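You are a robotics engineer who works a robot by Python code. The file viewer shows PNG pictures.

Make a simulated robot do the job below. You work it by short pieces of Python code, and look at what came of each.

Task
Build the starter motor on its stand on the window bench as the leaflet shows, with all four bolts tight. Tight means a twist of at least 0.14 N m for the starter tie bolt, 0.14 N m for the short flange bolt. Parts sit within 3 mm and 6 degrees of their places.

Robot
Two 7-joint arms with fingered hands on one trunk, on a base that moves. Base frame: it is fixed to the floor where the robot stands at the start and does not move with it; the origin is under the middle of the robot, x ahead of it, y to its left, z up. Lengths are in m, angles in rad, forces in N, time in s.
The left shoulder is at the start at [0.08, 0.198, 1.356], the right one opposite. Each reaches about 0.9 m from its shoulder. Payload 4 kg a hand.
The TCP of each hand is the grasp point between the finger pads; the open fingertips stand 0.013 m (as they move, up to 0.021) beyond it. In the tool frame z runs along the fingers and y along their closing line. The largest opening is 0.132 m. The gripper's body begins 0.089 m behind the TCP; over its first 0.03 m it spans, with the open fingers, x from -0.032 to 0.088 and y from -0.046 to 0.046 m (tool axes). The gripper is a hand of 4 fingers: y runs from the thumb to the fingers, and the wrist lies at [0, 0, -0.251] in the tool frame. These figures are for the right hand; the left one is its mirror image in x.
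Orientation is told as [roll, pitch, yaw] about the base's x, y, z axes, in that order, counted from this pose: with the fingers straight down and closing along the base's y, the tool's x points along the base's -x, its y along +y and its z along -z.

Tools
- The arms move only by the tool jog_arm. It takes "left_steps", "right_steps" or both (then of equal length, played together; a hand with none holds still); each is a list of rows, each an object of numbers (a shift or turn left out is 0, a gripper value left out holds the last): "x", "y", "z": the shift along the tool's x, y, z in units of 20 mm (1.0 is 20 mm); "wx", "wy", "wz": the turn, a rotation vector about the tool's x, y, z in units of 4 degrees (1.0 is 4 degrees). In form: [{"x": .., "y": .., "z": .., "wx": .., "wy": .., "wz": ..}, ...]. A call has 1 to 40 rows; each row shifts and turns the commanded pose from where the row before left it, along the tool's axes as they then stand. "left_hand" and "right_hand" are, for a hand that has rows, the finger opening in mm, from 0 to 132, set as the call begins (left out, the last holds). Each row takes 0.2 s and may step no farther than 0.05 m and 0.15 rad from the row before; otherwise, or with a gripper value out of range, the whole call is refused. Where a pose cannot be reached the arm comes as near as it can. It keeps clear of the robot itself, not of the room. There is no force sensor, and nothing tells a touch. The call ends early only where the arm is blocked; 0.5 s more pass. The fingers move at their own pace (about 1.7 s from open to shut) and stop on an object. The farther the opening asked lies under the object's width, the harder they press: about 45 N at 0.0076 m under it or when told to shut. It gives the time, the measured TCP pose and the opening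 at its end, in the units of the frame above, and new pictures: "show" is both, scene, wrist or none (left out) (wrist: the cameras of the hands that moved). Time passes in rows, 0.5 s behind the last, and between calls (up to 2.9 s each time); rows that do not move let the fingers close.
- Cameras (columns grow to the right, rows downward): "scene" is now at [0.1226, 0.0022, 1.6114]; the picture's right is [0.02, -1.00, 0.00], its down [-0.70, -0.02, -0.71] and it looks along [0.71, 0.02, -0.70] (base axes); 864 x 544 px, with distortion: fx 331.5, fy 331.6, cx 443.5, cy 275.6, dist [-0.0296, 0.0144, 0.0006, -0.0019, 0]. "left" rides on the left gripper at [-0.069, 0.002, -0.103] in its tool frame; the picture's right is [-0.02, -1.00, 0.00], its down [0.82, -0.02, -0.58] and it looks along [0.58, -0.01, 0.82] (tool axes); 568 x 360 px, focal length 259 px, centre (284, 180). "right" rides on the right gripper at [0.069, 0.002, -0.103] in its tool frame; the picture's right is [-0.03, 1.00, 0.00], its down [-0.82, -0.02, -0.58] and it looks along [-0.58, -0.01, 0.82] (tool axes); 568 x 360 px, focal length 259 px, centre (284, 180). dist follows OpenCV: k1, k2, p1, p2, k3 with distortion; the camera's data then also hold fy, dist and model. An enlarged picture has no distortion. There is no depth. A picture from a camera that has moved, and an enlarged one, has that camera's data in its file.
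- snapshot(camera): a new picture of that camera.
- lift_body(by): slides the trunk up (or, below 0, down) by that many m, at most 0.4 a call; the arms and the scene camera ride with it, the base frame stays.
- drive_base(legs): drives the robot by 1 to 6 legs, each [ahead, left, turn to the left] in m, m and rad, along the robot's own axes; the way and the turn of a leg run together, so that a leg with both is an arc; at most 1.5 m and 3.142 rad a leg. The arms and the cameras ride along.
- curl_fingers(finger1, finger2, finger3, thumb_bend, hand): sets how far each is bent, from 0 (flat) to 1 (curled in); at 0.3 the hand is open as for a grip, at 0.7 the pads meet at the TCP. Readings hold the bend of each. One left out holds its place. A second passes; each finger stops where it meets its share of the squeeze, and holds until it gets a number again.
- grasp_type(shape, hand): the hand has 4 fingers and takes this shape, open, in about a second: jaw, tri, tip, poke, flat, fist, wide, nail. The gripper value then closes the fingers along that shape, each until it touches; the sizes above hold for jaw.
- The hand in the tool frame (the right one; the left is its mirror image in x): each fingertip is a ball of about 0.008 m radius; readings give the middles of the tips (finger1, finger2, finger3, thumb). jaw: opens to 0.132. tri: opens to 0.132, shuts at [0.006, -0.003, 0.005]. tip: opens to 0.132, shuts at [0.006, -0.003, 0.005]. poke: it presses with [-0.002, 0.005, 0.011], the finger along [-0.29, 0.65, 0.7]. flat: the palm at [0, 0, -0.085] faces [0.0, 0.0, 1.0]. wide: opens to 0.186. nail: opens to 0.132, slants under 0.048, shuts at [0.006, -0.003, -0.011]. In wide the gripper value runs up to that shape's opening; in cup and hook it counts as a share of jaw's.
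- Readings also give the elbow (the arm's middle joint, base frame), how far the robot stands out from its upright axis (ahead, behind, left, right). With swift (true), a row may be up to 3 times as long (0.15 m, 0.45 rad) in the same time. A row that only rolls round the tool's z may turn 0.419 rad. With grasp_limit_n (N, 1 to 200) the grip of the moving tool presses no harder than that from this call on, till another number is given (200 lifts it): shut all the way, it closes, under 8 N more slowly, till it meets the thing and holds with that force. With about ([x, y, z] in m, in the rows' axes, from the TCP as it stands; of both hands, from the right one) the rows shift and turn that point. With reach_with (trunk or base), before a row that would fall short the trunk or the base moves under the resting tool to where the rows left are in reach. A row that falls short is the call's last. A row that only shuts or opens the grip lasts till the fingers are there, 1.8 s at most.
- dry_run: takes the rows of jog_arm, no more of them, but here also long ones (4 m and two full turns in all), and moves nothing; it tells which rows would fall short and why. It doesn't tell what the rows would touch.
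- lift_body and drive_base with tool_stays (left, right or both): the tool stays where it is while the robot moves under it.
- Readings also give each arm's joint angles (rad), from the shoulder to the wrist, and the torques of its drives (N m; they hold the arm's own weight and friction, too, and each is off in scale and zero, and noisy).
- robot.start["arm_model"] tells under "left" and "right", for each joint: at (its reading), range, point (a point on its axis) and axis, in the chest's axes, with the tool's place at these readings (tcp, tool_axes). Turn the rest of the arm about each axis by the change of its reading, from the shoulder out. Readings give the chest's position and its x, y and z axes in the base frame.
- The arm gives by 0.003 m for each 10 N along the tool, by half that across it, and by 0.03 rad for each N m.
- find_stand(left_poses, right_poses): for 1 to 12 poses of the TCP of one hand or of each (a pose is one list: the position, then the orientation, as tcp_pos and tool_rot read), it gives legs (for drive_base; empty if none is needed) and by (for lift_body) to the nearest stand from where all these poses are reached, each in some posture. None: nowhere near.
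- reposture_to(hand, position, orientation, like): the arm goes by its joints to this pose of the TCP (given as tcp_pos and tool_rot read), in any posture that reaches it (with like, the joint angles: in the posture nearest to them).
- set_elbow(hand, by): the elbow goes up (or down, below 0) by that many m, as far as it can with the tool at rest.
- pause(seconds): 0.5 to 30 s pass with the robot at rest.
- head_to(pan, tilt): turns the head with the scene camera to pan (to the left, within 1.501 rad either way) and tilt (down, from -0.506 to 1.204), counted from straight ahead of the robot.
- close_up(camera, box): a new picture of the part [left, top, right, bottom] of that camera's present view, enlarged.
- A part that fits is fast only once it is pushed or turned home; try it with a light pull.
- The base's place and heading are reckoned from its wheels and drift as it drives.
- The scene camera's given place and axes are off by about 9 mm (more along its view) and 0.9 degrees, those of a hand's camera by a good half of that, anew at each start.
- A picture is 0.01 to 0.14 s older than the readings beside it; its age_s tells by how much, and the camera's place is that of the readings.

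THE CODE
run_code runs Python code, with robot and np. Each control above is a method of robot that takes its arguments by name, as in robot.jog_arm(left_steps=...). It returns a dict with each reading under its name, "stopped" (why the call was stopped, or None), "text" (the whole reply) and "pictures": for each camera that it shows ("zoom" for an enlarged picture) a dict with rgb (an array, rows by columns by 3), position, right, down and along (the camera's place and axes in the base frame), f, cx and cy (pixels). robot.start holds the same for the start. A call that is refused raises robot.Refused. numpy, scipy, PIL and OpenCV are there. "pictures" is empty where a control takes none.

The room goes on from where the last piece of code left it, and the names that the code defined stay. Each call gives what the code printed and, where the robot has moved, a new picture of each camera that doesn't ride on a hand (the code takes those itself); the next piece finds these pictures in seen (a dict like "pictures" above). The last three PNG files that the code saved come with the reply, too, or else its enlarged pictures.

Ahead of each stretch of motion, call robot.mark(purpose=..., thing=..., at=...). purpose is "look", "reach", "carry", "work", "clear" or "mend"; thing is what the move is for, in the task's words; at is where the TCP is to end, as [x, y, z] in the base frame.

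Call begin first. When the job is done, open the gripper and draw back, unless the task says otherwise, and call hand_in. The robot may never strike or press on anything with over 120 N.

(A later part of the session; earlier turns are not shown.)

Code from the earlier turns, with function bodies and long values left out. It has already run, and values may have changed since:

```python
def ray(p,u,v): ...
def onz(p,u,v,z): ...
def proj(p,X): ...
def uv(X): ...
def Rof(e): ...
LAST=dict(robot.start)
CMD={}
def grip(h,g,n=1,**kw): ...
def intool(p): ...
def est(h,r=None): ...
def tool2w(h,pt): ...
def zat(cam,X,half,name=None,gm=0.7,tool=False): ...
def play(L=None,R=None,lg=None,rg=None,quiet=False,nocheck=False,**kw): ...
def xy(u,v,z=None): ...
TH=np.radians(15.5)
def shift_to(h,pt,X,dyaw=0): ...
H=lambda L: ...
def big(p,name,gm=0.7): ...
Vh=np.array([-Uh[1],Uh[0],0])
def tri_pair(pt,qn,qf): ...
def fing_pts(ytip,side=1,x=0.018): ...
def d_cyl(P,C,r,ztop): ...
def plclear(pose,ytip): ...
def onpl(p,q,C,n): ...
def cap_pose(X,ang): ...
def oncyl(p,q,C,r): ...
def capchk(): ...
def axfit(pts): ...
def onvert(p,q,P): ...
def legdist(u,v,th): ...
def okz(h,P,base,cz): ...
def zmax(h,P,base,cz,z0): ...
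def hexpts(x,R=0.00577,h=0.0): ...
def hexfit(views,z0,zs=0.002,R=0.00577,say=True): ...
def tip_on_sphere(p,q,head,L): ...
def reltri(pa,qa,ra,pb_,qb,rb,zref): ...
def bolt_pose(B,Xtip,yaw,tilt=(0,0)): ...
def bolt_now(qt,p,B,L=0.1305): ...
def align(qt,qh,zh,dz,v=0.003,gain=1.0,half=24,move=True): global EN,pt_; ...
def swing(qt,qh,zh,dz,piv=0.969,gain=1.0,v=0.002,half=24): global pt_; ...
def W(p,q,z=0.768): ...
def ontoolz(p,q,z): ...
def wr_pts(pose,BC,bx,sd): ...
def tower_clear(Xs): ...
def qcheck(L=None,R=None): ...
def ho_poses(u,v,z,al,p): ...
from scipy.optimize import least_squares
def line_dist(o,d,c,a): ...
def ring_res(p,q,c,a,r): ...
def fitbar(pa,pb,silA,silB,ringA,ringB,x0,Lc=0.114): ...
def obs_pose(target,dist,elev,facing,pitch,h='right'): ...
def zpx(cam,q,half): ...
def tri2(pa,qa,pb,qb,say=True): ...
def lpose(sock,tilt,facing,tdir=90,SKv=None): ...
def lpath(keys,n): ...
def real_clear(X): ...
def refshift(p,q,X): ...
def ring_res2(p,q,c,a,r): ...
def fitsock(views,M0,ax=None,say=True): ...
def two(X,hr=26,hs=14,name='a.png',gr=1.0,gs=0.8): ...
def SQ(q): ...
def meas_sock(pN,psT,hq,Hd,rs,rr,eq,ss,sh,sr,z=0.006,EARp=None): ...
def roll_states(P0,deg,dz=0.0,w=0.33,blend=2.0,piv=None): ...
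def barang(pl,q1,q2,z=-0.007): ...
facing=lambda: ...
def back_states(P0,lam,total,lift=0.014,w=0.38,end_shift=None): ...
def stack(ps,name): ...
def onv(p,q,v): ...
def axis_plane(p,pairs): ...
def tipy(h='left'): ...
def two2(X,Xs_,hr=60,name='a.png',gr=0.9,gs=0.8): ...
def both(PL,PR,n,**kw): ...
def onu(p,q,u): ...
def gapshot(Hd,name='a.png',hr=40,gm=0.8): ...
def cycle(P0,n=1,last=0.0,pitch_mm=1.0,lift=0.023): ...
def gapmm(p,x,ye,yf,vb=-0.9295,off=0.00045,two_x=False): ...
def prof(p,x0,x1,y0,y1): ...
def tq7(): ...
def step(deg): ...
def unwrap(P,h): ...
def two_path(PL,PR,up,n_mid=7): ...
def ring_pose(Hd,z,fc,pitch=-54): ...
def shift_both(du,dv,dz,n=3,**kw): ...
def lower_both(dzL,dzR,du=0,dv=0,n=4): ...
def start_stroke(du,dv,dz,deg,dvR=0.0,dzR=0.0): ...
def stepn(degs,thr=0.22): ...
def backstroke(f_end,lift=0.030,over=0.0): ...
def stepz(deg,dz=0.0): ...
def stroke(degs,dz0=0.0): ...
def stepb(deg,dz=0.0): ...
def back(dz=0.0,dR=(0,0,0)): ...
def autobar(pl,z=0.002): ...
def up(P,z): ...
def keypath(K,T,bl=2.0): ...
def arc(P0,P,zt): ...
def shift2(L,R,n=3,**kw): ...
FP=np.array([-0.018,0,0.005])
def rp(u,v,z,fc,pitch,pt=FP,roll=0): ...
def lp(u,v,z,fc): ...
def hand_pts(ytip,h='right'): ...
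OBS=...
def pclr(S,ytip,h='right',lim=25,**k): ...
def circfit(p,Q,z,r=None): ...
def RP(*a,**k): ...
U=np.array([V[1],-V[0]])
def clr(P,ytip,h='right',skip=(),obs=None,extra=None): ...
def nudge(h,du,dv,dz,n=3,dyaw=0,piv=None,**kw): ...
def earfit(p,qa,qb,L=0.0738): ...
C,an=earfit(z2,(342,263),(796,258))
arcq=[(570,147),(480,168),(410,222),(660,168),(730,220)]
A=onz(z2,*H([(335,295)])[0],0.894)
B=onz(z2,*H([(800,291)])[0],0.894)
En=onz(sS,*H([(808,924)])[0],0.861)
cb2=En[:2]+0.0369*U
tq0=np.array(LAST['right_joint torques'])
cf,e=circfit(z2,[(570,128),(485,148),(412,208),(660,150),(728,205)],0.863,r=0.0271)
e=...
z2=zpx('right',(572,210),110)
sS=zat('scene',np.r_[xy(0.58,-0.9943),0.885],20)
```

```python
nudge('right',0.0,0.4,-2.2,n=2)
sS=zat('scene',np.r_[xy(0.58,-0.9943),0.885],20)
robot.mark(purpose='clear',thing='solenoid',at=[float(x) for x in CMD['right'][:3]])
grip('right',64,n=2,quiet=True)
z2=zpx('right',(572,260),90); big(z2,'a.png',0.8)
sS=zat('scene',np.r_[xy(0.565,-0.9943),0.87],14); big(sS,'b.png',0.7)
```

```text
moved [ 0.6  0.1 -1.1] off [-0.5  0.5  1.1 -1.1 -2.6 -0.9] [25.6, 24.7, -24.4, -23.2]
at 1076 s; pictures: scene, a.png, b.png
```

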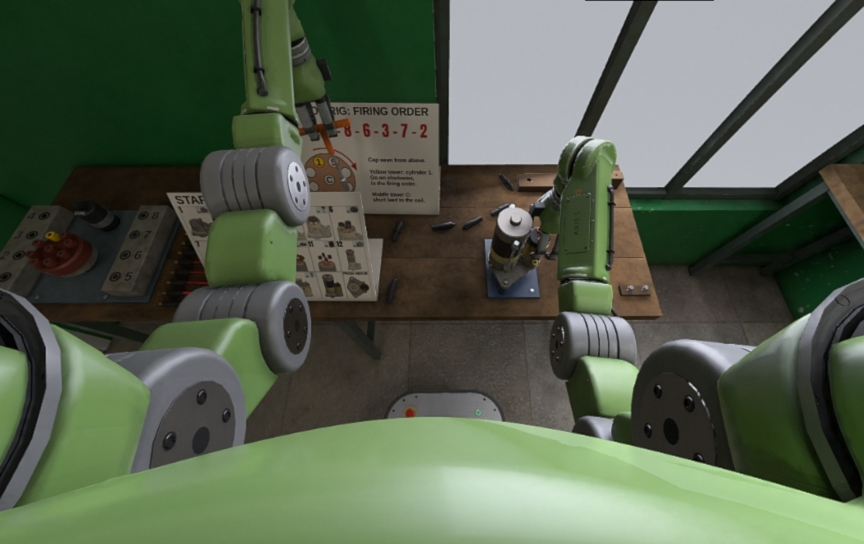

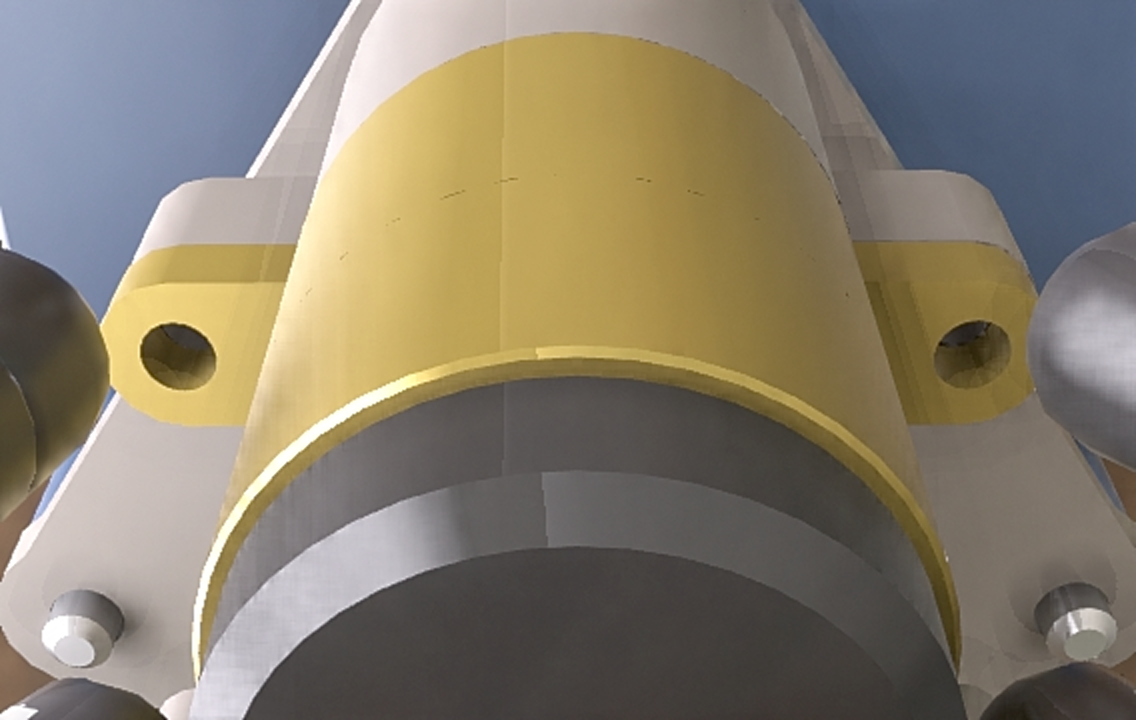

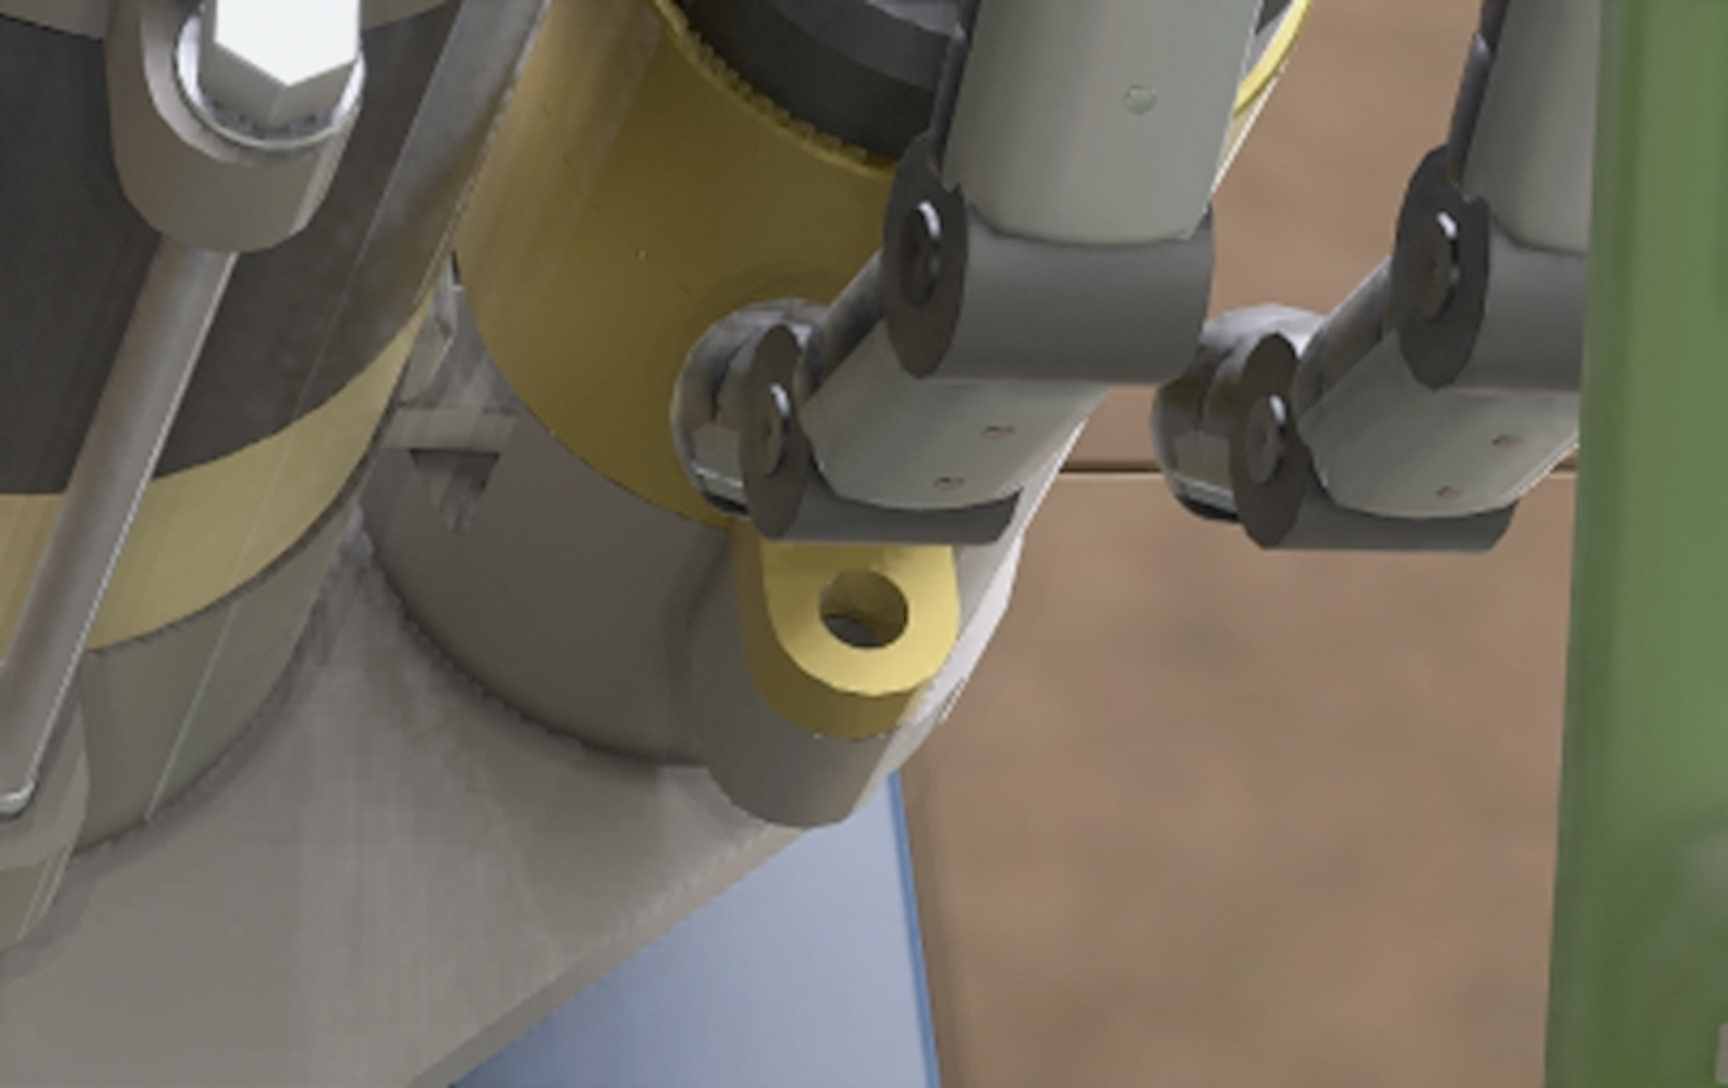

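```python
C,an=earfit(z2,(178,356),(972,355)); print(uv(C),an)
SC=np.array([0.5955,-0.9957]); EN=SC-[0.0369,0]; EF=SC+[0.0369,0]
for k in ('plunger','term','sol','flange','fN','fF'): OBS.pop(k,None)
OBS.update({'sol':(SC[0],SC[1],0.0272,0.76,0.919),'solcap':(SC[0],SC[1],0.025,0.76,0.932),'t1':(SC[0]-0.0125,SC[1],0.004,0.9,0.948),'t2':(SC[0]+0.0125,SC[1],0.004,0.9,0.948),
'n1':(SC[0]-0.0125,SC[1],0.007,0.9,0.937),'n2':(SC[0]+0.0125,SC[1],0.007,0.9,0.937),'eN':(EN[0],EN[1],0.0075,0.84,0.869),'eF':(EF[0],EF[1],0.0075,0.84,0.869)})
for nm,E,fcs in (('near',EN,(-5,0,5,10,15,20)),('far',EF,(185,180,175,170,165,160))):
    for pit in (-8,-12,-16):
        for fc in fcs:
            P=rp(E[0],E[1],0.886,fc,pit); a=clr(P,0.0105); b=clr(P,0.016)
            print(nm,pit,fc,{k:(float(a[k]),float(b[k])) for k in a if min(a[k],b[k])<7})
```

```text
[ 0.5953 -0.9972  0.8705] -1.0577883094042004
near -8 -5 {'tower': (-1.6, -3.4), 'sol': (1.3, 2.7), 'solcap': (3.5, 4.9)}
near -8 0 {'tower': (1.7, 0.2), 'sol': (2.2, 4.0), 'solcap': (4.4, 6.2)}
near -8 5 {'tower': (5.1, 3.9), 'sol': (1.3, 2.7), 'solcap': (3.5, 4.9)}
near -8 10 {'sol': (0.4, 1.4), 'solcap': (2.6, 3.6)}
near -8 15 {'sol': (-0.5, 0.0), 'solcap': (1.7, 2.2)}
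near -8 20 {'sol': (-1.5, -1.4), 'solcap': (0.7, 0.8)}
near -12 -5 {'tower': (0.8, -1.0), 'sol': (1.3, 2.7), 'solcap': (3.5, 4.9)}
near -12 0 {'tower': (4.2, 2.7), 'sol': (2.2, 4.0), 'solcap': (4.4, 6.2)}
near -12 5 {'tower': (7.8, 6.6), 'sol': (1.3, 2.7), 'solcap': (3.5, 4.9)}
near -12 10 {'sol': (0.4, 1.4), 'solcap': (2.6, 3.6)}
near -12 15 {'sol': (-0.5, 0.0), 'solcap': (1.7, 2.2)}
near -12 20 {'sol': (-1.5, -1.4), 'solcap': (0.7, 0.8)}
near -16 -5 {'tower': (3.1, 1.4), 'sol': (1.3, 2.7), 'solcap': (3.5, 4.9)}
near -16 0 {'tower': (6.7, 5.3), 'sol': (2.2, 4.0), 'solcap': (4.4, 6.2)}
near -16 5 {'sol': (1.3, 2.7), 'solcap': (3.5, 4.9)}
near -16 10 {'sol': (0.4, 1.4), 'solcap': (2.6, 3.6)}
near -16 15 {'sol': (-0.5, 0.0), 'solcap': (1.7, 2.2)}
near -16 20 {'sol': (-1.5, -1.4), 'solcap': (0.7, 0.8)}
far -8 185 {'tower': (-4.0, -5.9), 'sol': (1.3, 2.7), 'solcap': (3.5, 4.9)}
far -8 180 {'tower': (-0.8, -2.4), 'sol': (2.2, 4.0), 'solcap': (4.4, 6.2)}
far -8 175 {'tower': (2.6, 1.3), 'sol': (1.3, 2.7), 'solcap': (3.5, 4.9)}
far -8 170 {'tower': (6.1, 5.1), 'sol': (0.4, 1.4), 'solcap': (2.6, 3.6)}
far -8 165 {'sol': (-0.5, 0.0), 'solcap': (1.7, 2.2)}
far -8 160 {'sol': (-1.5, -1.4), 'solcap': (0.7, 0.8)}
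far -12 185 {'tower': (-1.8, -3.6), 'sol': (1.3, 2.7), 'solcap': (3.5, 4.9)}
far -12 180 {'tower': (1.7, 0.1), 'sol': (2.2, 4.0), 'solcap': (4.4, 6.2)}
far -12 175 {'tower': (5.2, 4.0), 'sol': (1.3, 2.7), 'solcap': (3.5, 4.9)}
far -12 170 {'sol': (0.4, 1.4), 'solcap': (2.6, 3.6)}
far -12 165 {'sol': (-0.5, 0.0), 'solcap': (1.7, 2.2)}
far -12 160 {'sol': (-1.5, -1.4), 'solcap': (0.7, 0.8)}
far -16 185 {'tower': (0.5, -1.2), 'sol': (1.3, 2.7), 'solcap': (3.5, 4.9)}
far -16 180 {'tower': (4.1, 2.7), 'sol': (2.2, 4.0), 'solcap': (4.4, 6.2)}
far -16 175 {'tower': (7.8, 6.5), 'sol': (1.3, 2.7), 'solcap': (3.5, 4.9)}
far -16 170 {'sol': (0.4, 1.4), 'solcap': (2.6, 3.6)}
far -16 165 {'sol': (-0.5, 0.0), 'solcap': (1.7, 2.2)}
far -16 160 {'sol': (-1.5, -1.4), 'solcap': (0.7, 0.8)}
at 1076 s; pictures: none, as the robot has not moved
```

```python
R0=CMD['right']; PH=RP(0.523,-1.293,0.825,90,-13)
a=R0.copy(); a[:3]+=-0.065*Vh+[0,0,0.004]
S=keypath([R0,a,RP(0.535,-1.26,0.86,90,-12),PH],[0,2.2,8,9.7],2.5); ok,t=qcheck(R=S); w=pclr(S,0.04); print(len(S),ok,t[:300],w,np.linalg.norm(np.diff(S[:,:3],axis=0),axis=1).max())
Q=np.array([S[5],PH,RP(0.523,-1.293,0.783,90,-13),RP(0.60,-1.18,0.90,130,-13),RP(0.66,-1.05,0.92,175,-13),RP(EF[0],EF[1],0.91,175,-13),RP(EF[0],EF[1],0.885,175,-13)])
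print(qcheck(R=Q))
if ok and min(v[0] for v in w.values())>2:
    robot.mark(purpose='reach',thing='short flange bolt',at=[float(x) for x in PH[:3]])
    play(R=S,L=np.array([CMD['left']]),quiet=True)
    print(uv(tool2w('right',FP)),LAST['chest position'])
    z1=zat('right',np.r_[xy(0.523,-1.28),0.778],50); big(z1,'a.png',0.9)
    sS=zat('scene',np.r_[xy(0.58,-0.9943),0.90],26); big(sS,'b.png',0.7)
```

```text
13 True  {'tower': (23.1, 0), 'knob': (24.3, 0), 'sol': (3.1, 1), 'solcap': (5.3, 1), 't1': (14.0, 1), 't2': (16.5, 1), 'n1': (11.0, 1), 'n2': (13.5, 1)} 0.036818979147665964
(True, '')
[ 0.5232 -1.2934  0.8228] [0.3066, -0.7135, 1.3651]
at 1079 s; pictures: scene, a.png, b.png
```

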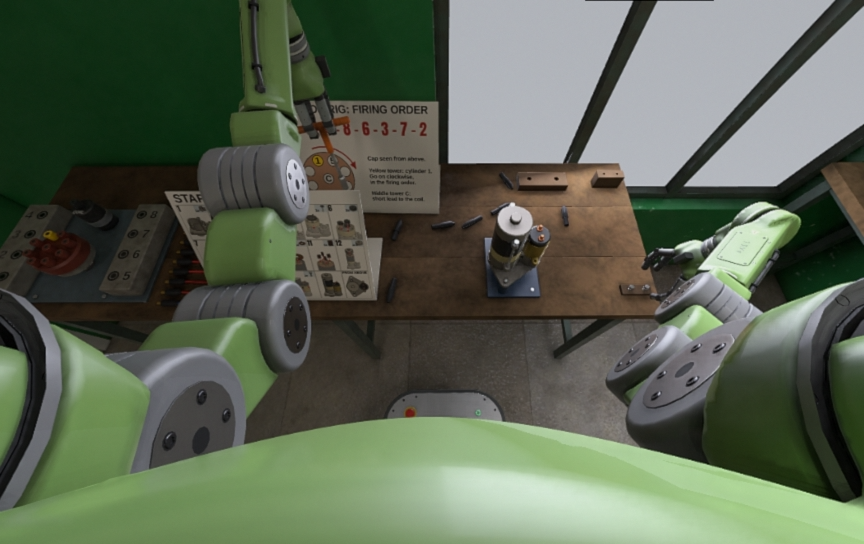

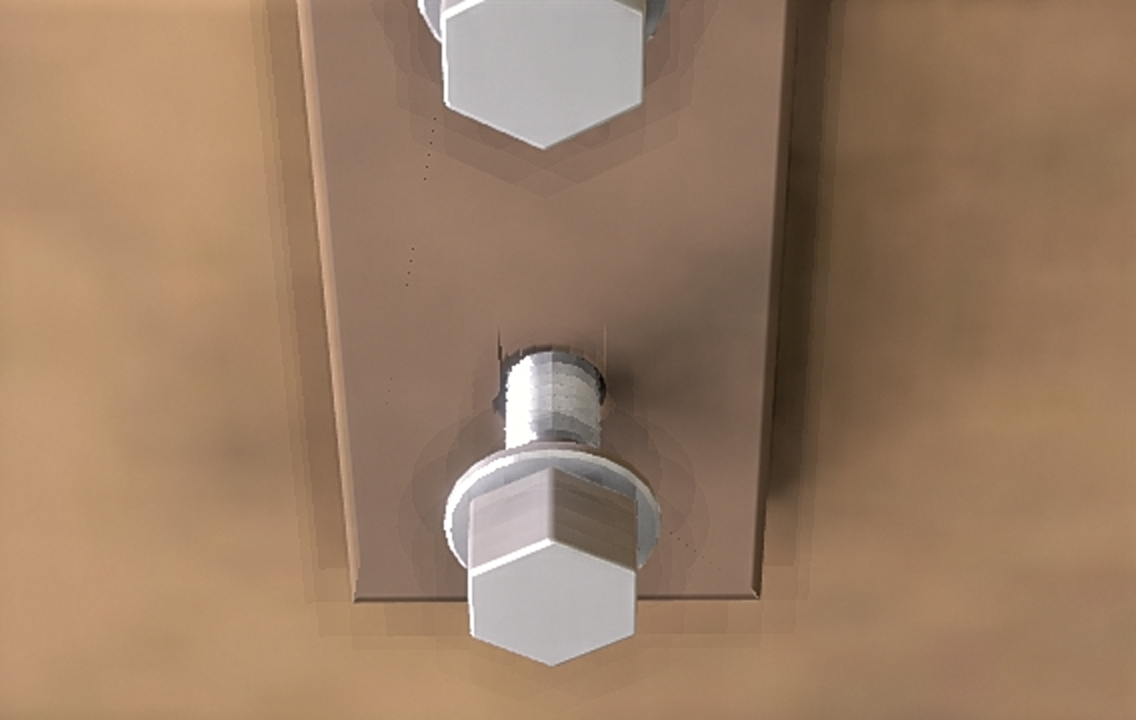

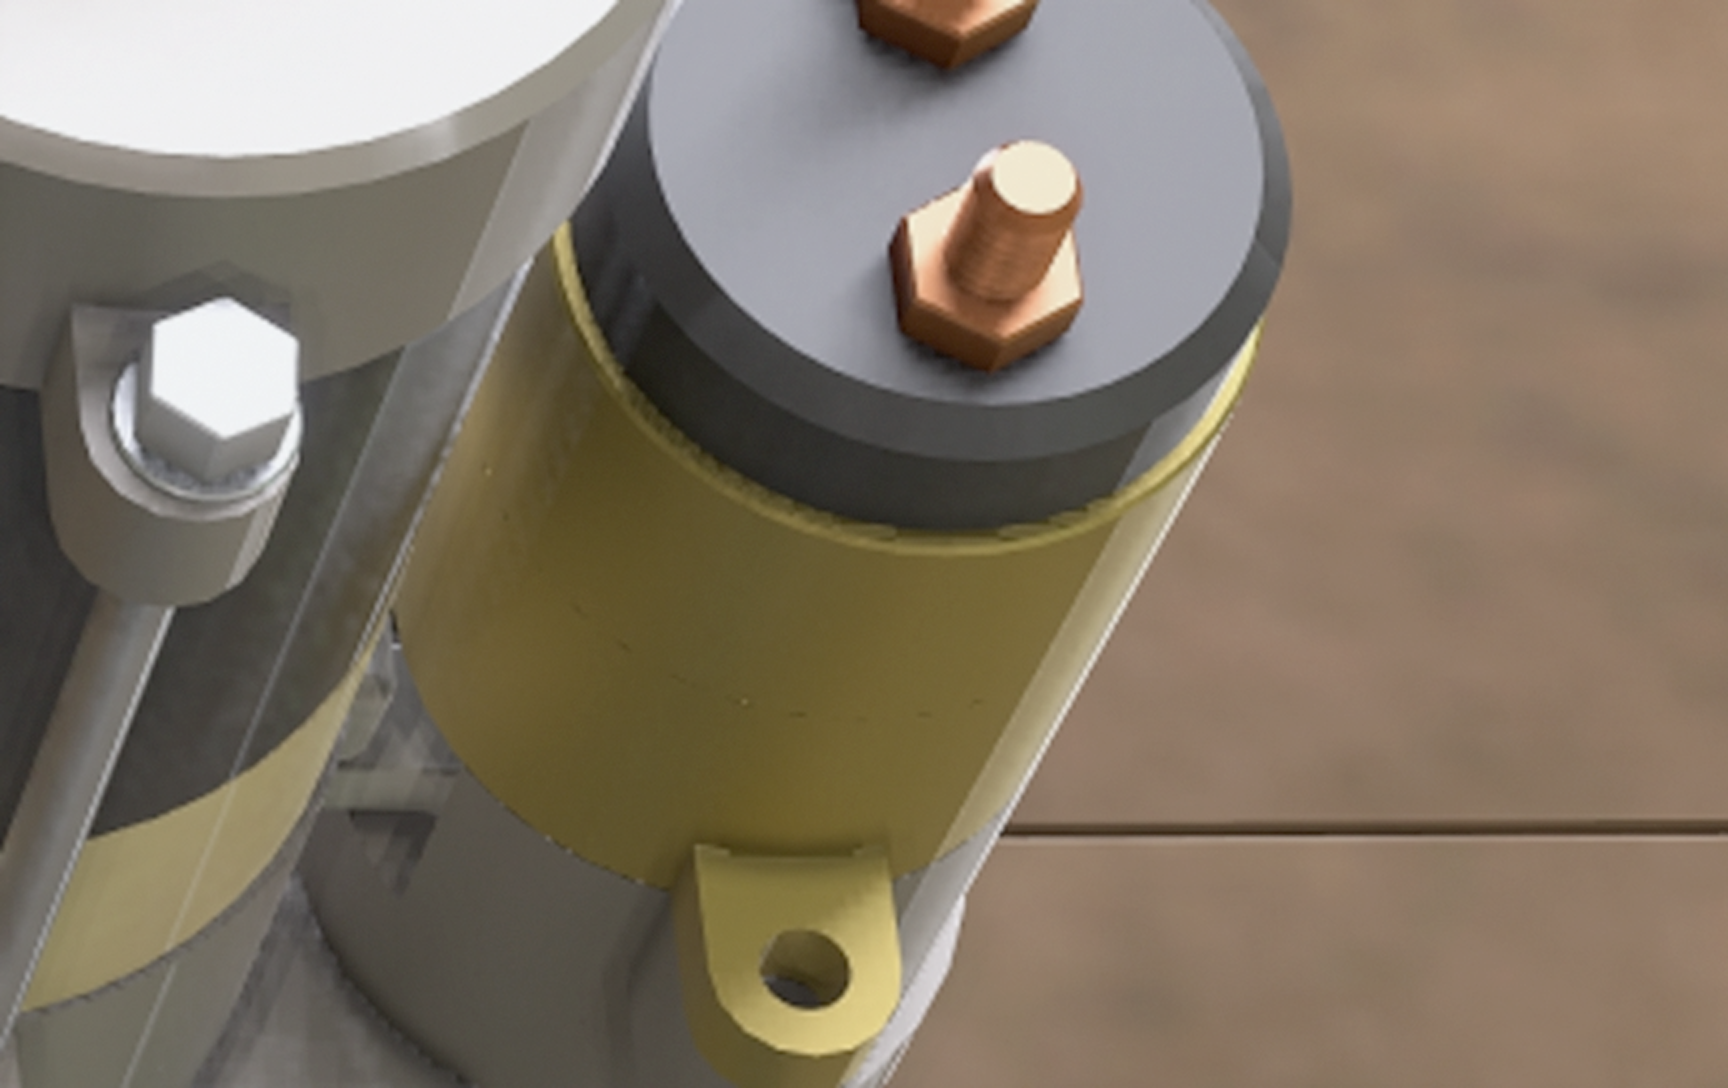

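```python
q1=[(552,541),(636,570),(634,635),(552,666),(471,635),(470,572)]
def hexsize(p,Q,R=0.00577,z=0.785):
    for i in range(6):
        P=np.array([onz(p,*q,z) for q in H(Q)])
        s=least_squares(lambda c:(np.linalg.norm(P[:,:2]-c[:2],axis=1)-c[2])*1e3,np.r_[P[:,:2].mean(0),R],x_scale=1e-3); z=p['position'][2]-(p['position'][2]-z)*R/s.x[2]
    a=np.arctan2(P[:,1]-s.x[1],P[:,0]-s.x[0]); a0=np.angle(np.exp(6j*a).mean())/6
    return np.r_[s.x[:2],z],round(np.degrees(a0-TH)%60,1)
X1,a1=hexsize(z1,q1); print(uv(X1),a1)
for z in (0.785,0.788): 
    P=np.array([onz(z1,*q,z) for q in H(q1)]); print(z,uv(P.mean(0)),np.linalg.norm(P-P.mean(0),axis=1).mean())
z3=zat('right',np.r_[xy(0.5245,-1.301),0.778],50); big(z3,'a.png',0.9)
sB=zat('scene',np.r_[xy(0.523,-1.278),0.785],20); big(sB,'b.png',0.7)
```

```text
[ 0.5245 -1.2641  0.7824] 29.0
0.785 [ 0.5244 -1.267   0.785 ] 0.005647232623491236
0.788 [ 0.5244 -1.2702  0.788 ] 0.0055059051225143625
at 1079 s; pictures: a.png, b.png
```

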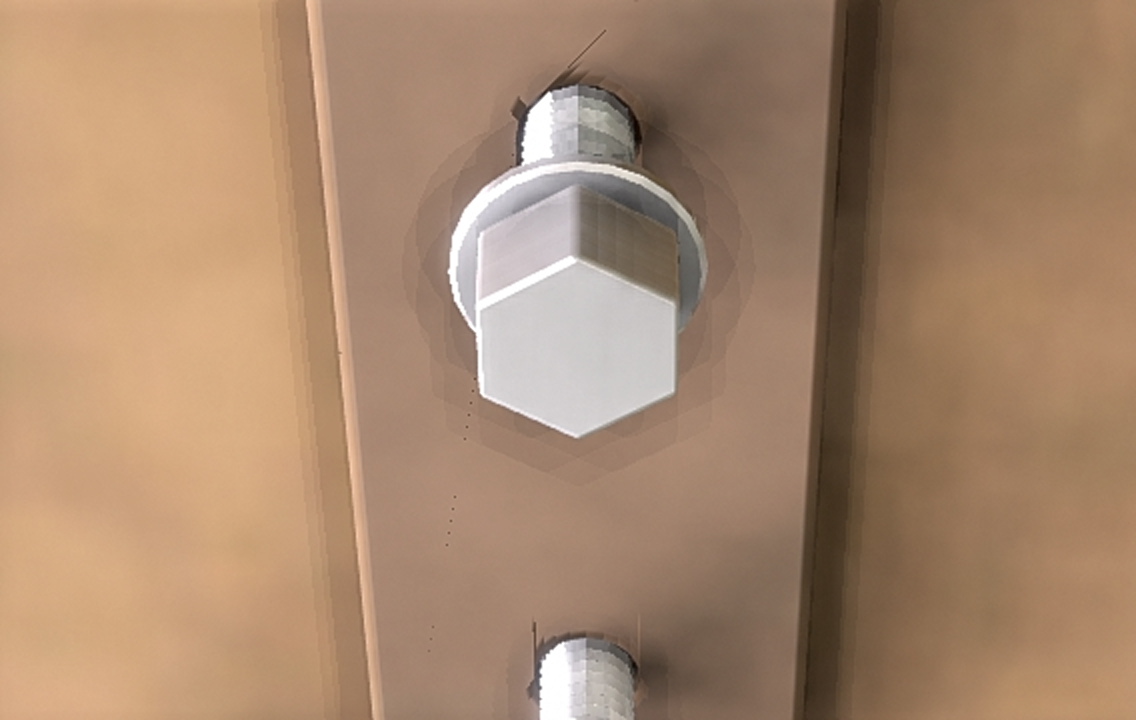

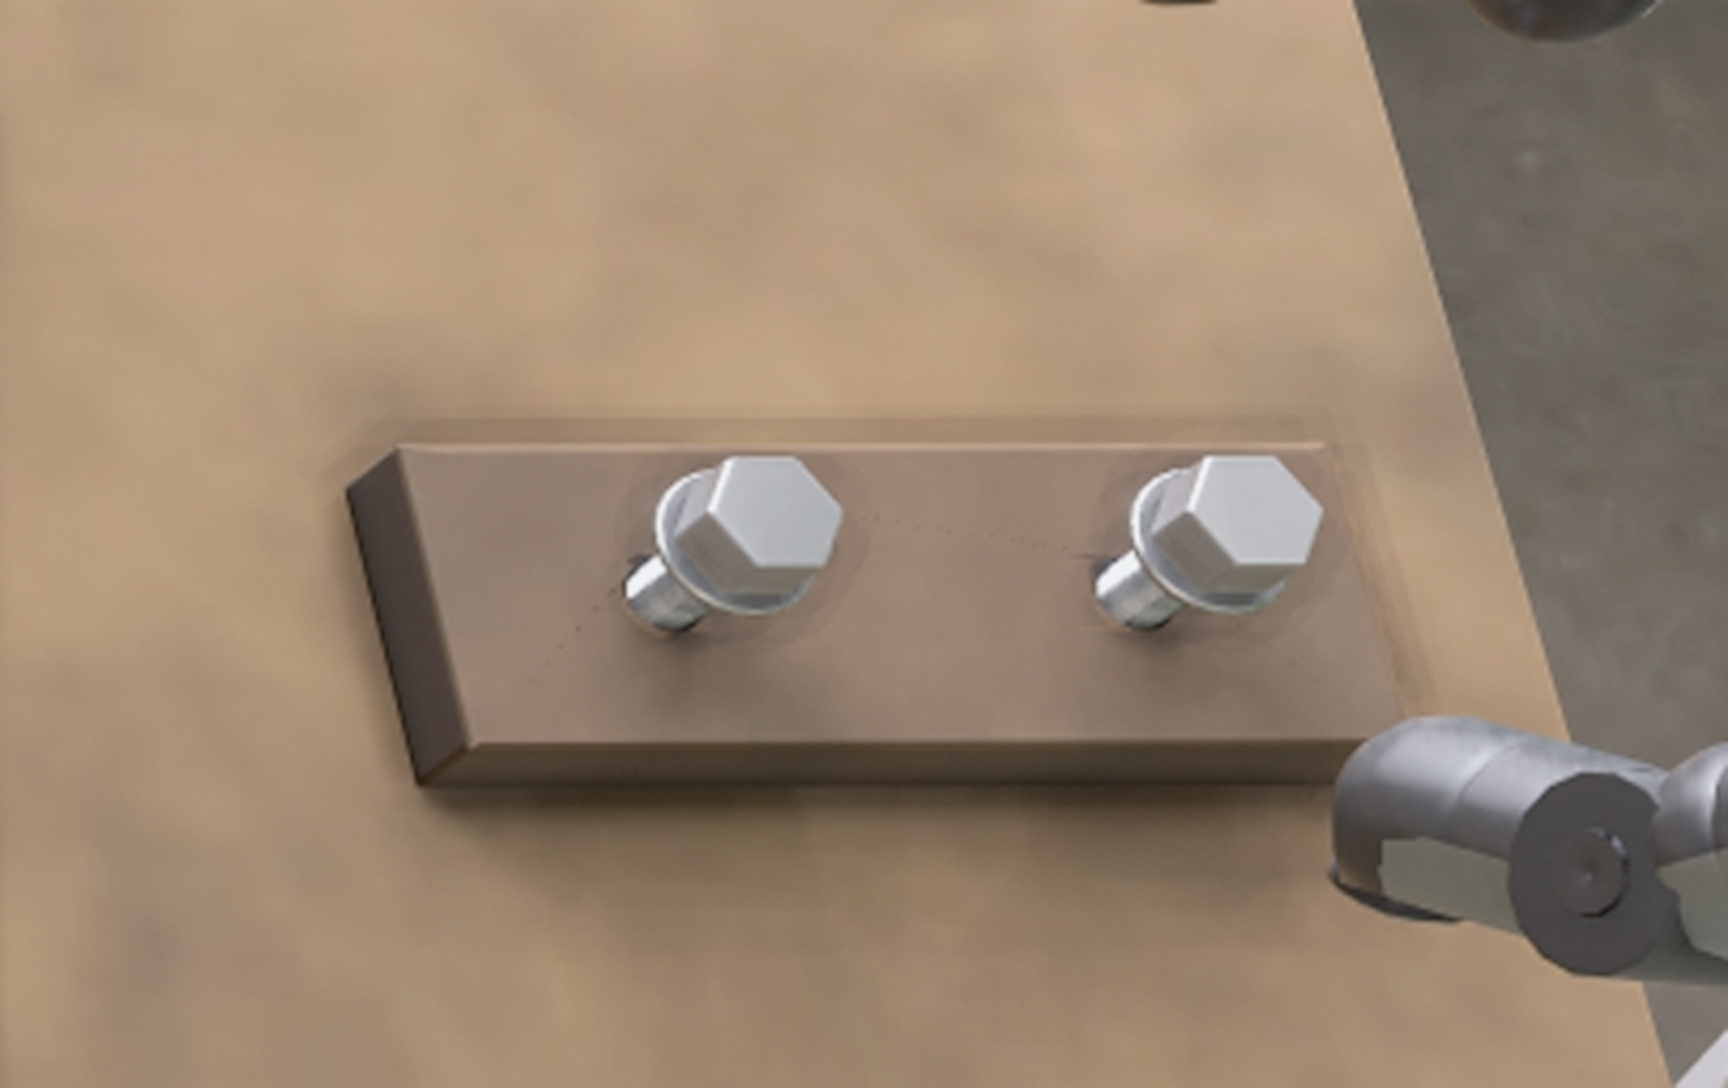

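```python
q2=[(577,258),(677,304),(676,393),(577,438),(481,395),(477,307)]
X2,a2=hexsize(z3,q2); print(uv(X2),a2)
def bydepth(p,q,wpx,W=0.010):
    pt=intool(p); o,d=ray(pt,*H([q])[0]); depth=2*pt['f']*W/wpx; return o+d*depth/(d@np.asarray(pt['along']))
zr=zat('right',np.array([-0.018,0,0.004]),45,tool=True)
HT=bydepth(zr,(568,408),251); print('recipe head top in tool',HT)
Hn=bydepth(z3,(578,350),199.5); print(Hn,uv(tool2w('right',Hn)))
Hn1=bydepth(z1,(552.5,603),167); print(uv(tool2w('right',Hn1)))
for z in (0.765,0.768,0.771):
    print(z,'block',[np.round(uv(onz(z1,*H([q])[0],z))[:2],4) for q in ((356,600),(760,597),(552,378))],[np.round(uv(onz(z3,*H([q])[0],z))[:2],4) for q in ((580,128),)])
```

```text
[ 0.5241 -1.305   0.7823] 29.3
recipe head top in tool [-0.019  -0.0001  0.0023]
[ 0.0041 -0.0007  0.038 ] [ 0.5241 -1.3076  0.7857]
[ 0.5244 -1.2675  0.7854]
0.765 block [array([ 0.5386, -1.246 ]), array([ 0.5103, -1.2456]), array([ 0.5244, -1.2668])] [array([ 0.524, -1.307])]
0.768 block [array([ 0.5382, -1.2492]), array([ 0.5105, -1.2489]), array([ 0.5244, -1.2696])] [array([ 0.5239, -1.3089])]
0.771 block [array([ 0.5379, -1.2525]), array([ 0.5108, -1.2521]), array([ 0.5243, -1.2724])] [array([ 0.5239, -1.3109])]
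at 1079 s; pictures: 2381_zoom.png
```

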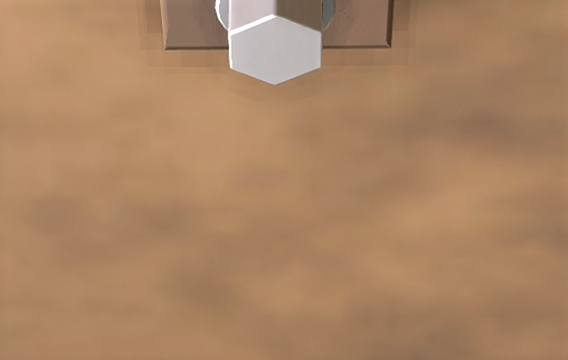

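```python
XB2=np.r_[xy(0.5241,-1.3076),0.7857]; XB1=np.r_[xy(0.5244,-1.2675),0.7854]
P=shift_to('right',HT,XB2); P[2]+=0.0005
S=keypath([CMD['right'],P+[0,0,0.016,0,0,0],P],[0,2,4.2],2.0)
play(R=S,rg=20,quiet=True); print(uv(tool2w('right',HT)),tipy('right'))
zr=zat('right',np.array([-0.018,0,0.004]),45,tool=True); big(zr,'a.png',0.9)
print([np.round(2*np.array(proj(intool(zr),np.array(t)))) for t in LAST['right_fingertips'][1:3]])
```

```text
[ 0.524  -1.3063  0.7877] [18.0, 19.0, -17.6, -18.2]
[array([1043.,  335.]), array([135., 345.])]
at 1082 s; pictures: scene, a.png
```

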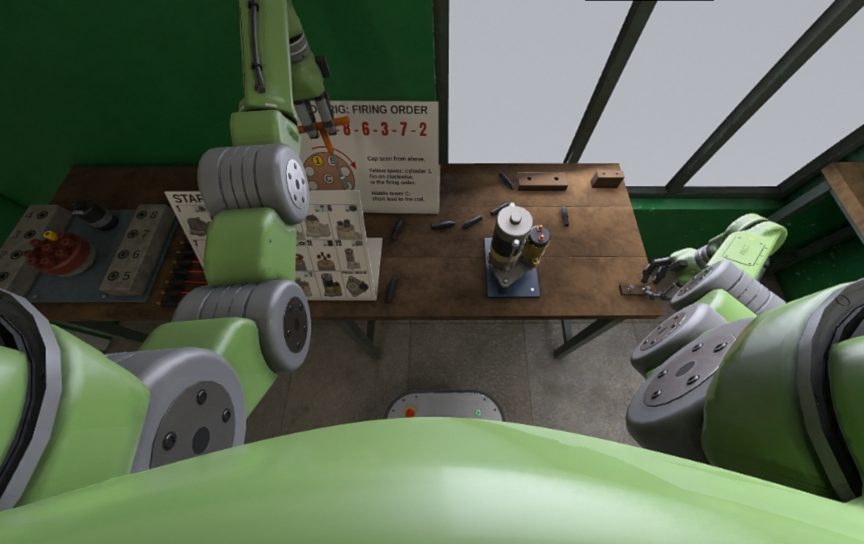

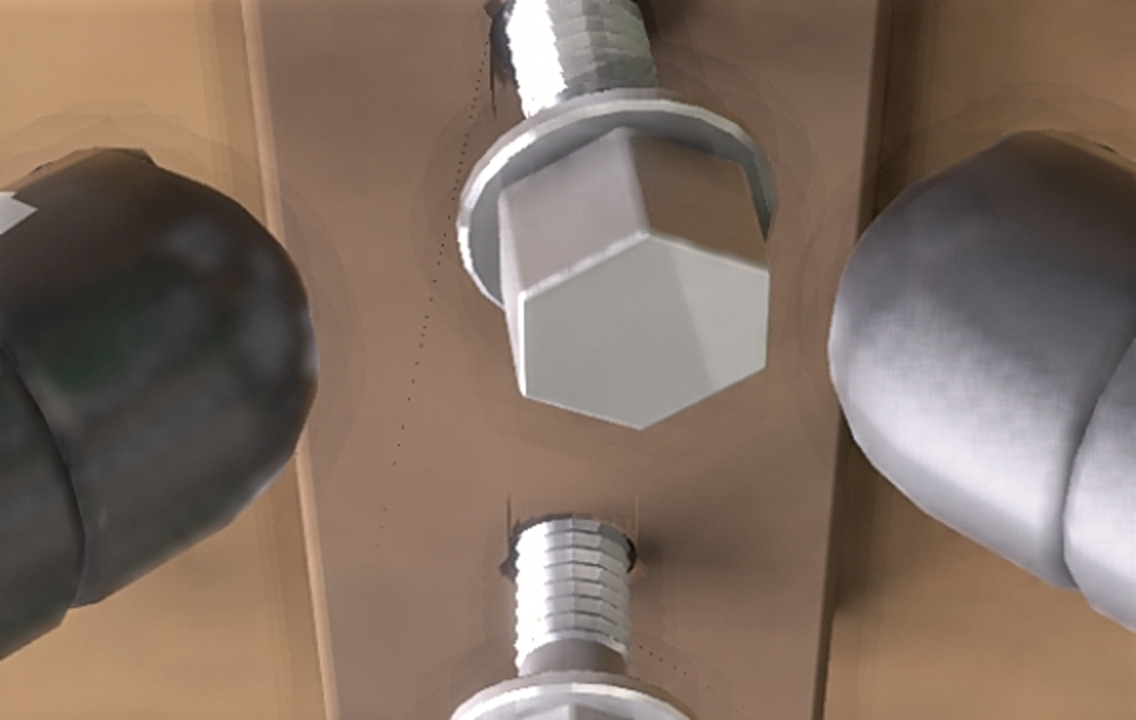

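```python
Hn=bydepth(zr,(644,333),248); print(Hn,HT)
d=Rof(est('right')[3:])@((Hn-HT)*[1,0,1]); print(uv(d)*1000)
dd=uv(d)*1000
nudge('right',0,dd[1],dd[2]+0.1,n=2)
zr=zat('right',np.array([-0.018,0,0.004]),45,tool=True); big(zr,'a.png',0.9)
```

```text
[-0.0176  0.003   0.0052] [-0.019  -0.0001  0.0023]
[ 0.0082 -0.6735 -3.2079]
moved [ 0.3 -2.5 -3.3] off [ 0.7 -0.8 -0.9 -3.   0.8  2.8] [18.0, 17.4, -17.6, -18.2]
at 1084 s; pictures: scene, a.png
```

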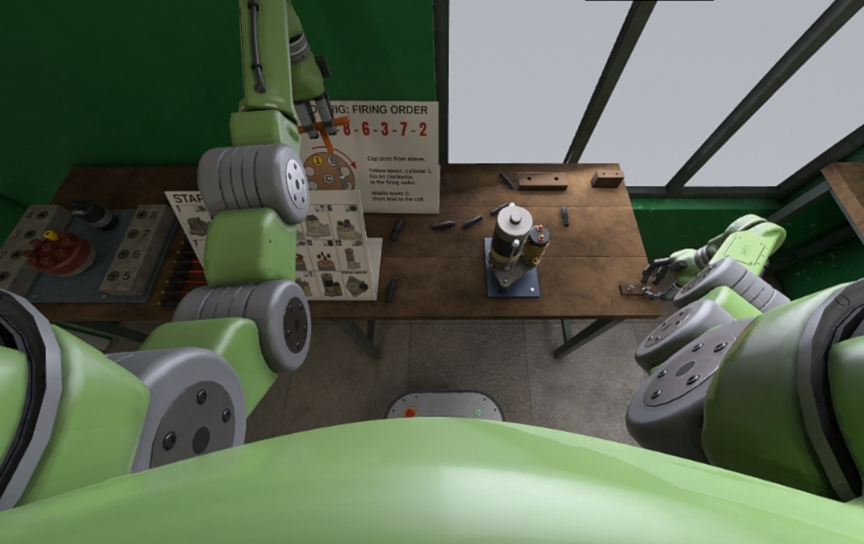

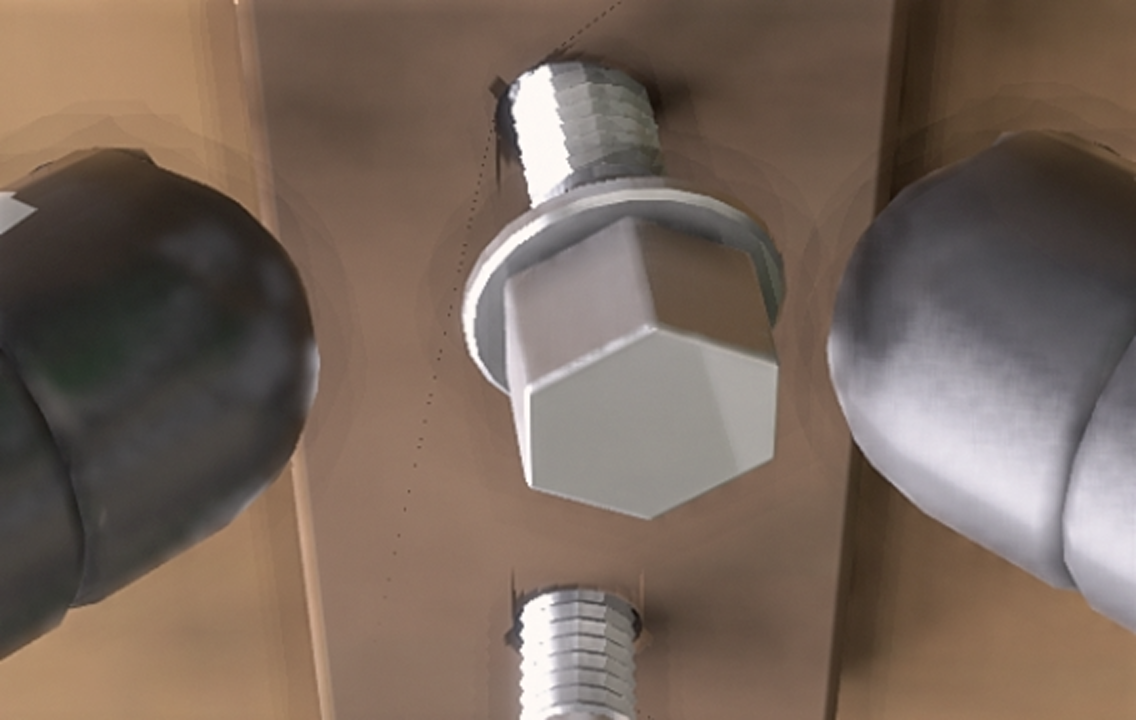

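```python
P=CMD['right'].copy(); P[:3]+=0.0005*Vh
play(R=np.array([P]*3),rg=3,grasp_limit_n=6,quiet=True); print(LAST['right_fingertips'])
zr=zat('right',np.array([-0.018,0,0.004]),45,tool=True); big(zr,'a.png',0.9)
```

```text
[[0.0181, 0.0103, 0.005], [-0.0179, 0.0117, 0.0056], [-0.018, -0.0107, 0.0061], [0.0174, -0.0096, 0.0051]]
at 1085 s; pictures: scene, a.png
```

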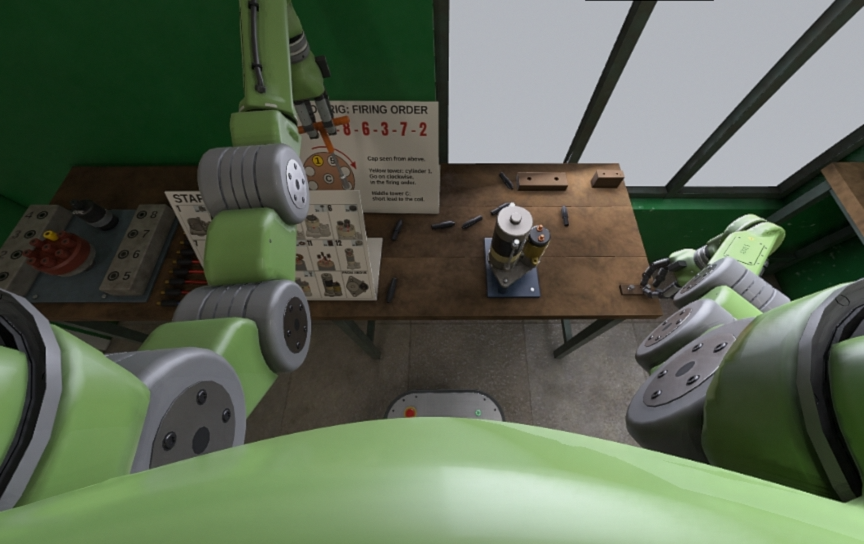

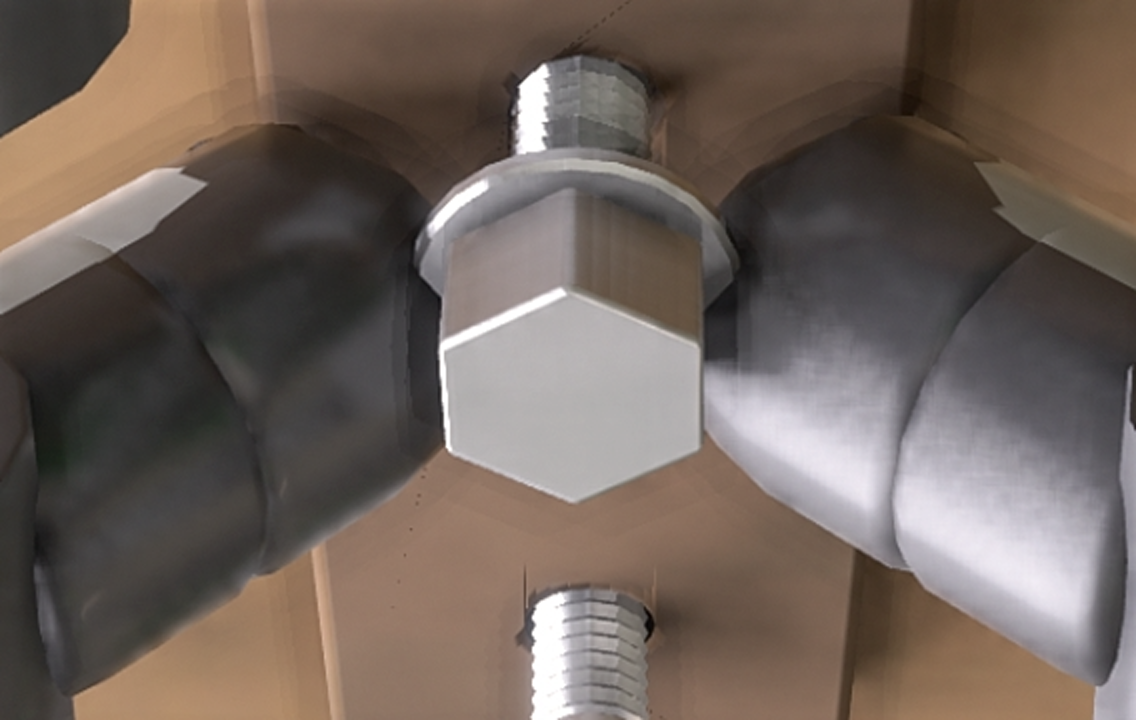

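```python
robot.mark(purpose='carry',thing='short flange bolt',at=[float(x) for x in rp(EF[0],EF[1],0.89,175,-13)[:3]])
play(R=up(CMD['right'],[0.001,0.004,0.009,0.015,0.02]),quiet=True); print(LAST['right_fingertips'])
zr=zat('right',np.array([-0.016,0,0.014]),55,tool=True); big(zr,'a.png',0.9)
sB=zat('scene',tool2w('right',np.array([-0.018,0,0.012])),16); big(sB,'b.png',0.7)
```

```text
[[0.0181, 0.0103, 0.005], [-0.0182, 0.0101, 0.0048], [-0.0184, -0.0089, 0.0053], [0.0174, -0.0096, 0.0051]]
at 1087 s; pictures: scene, a.png, b.png
```

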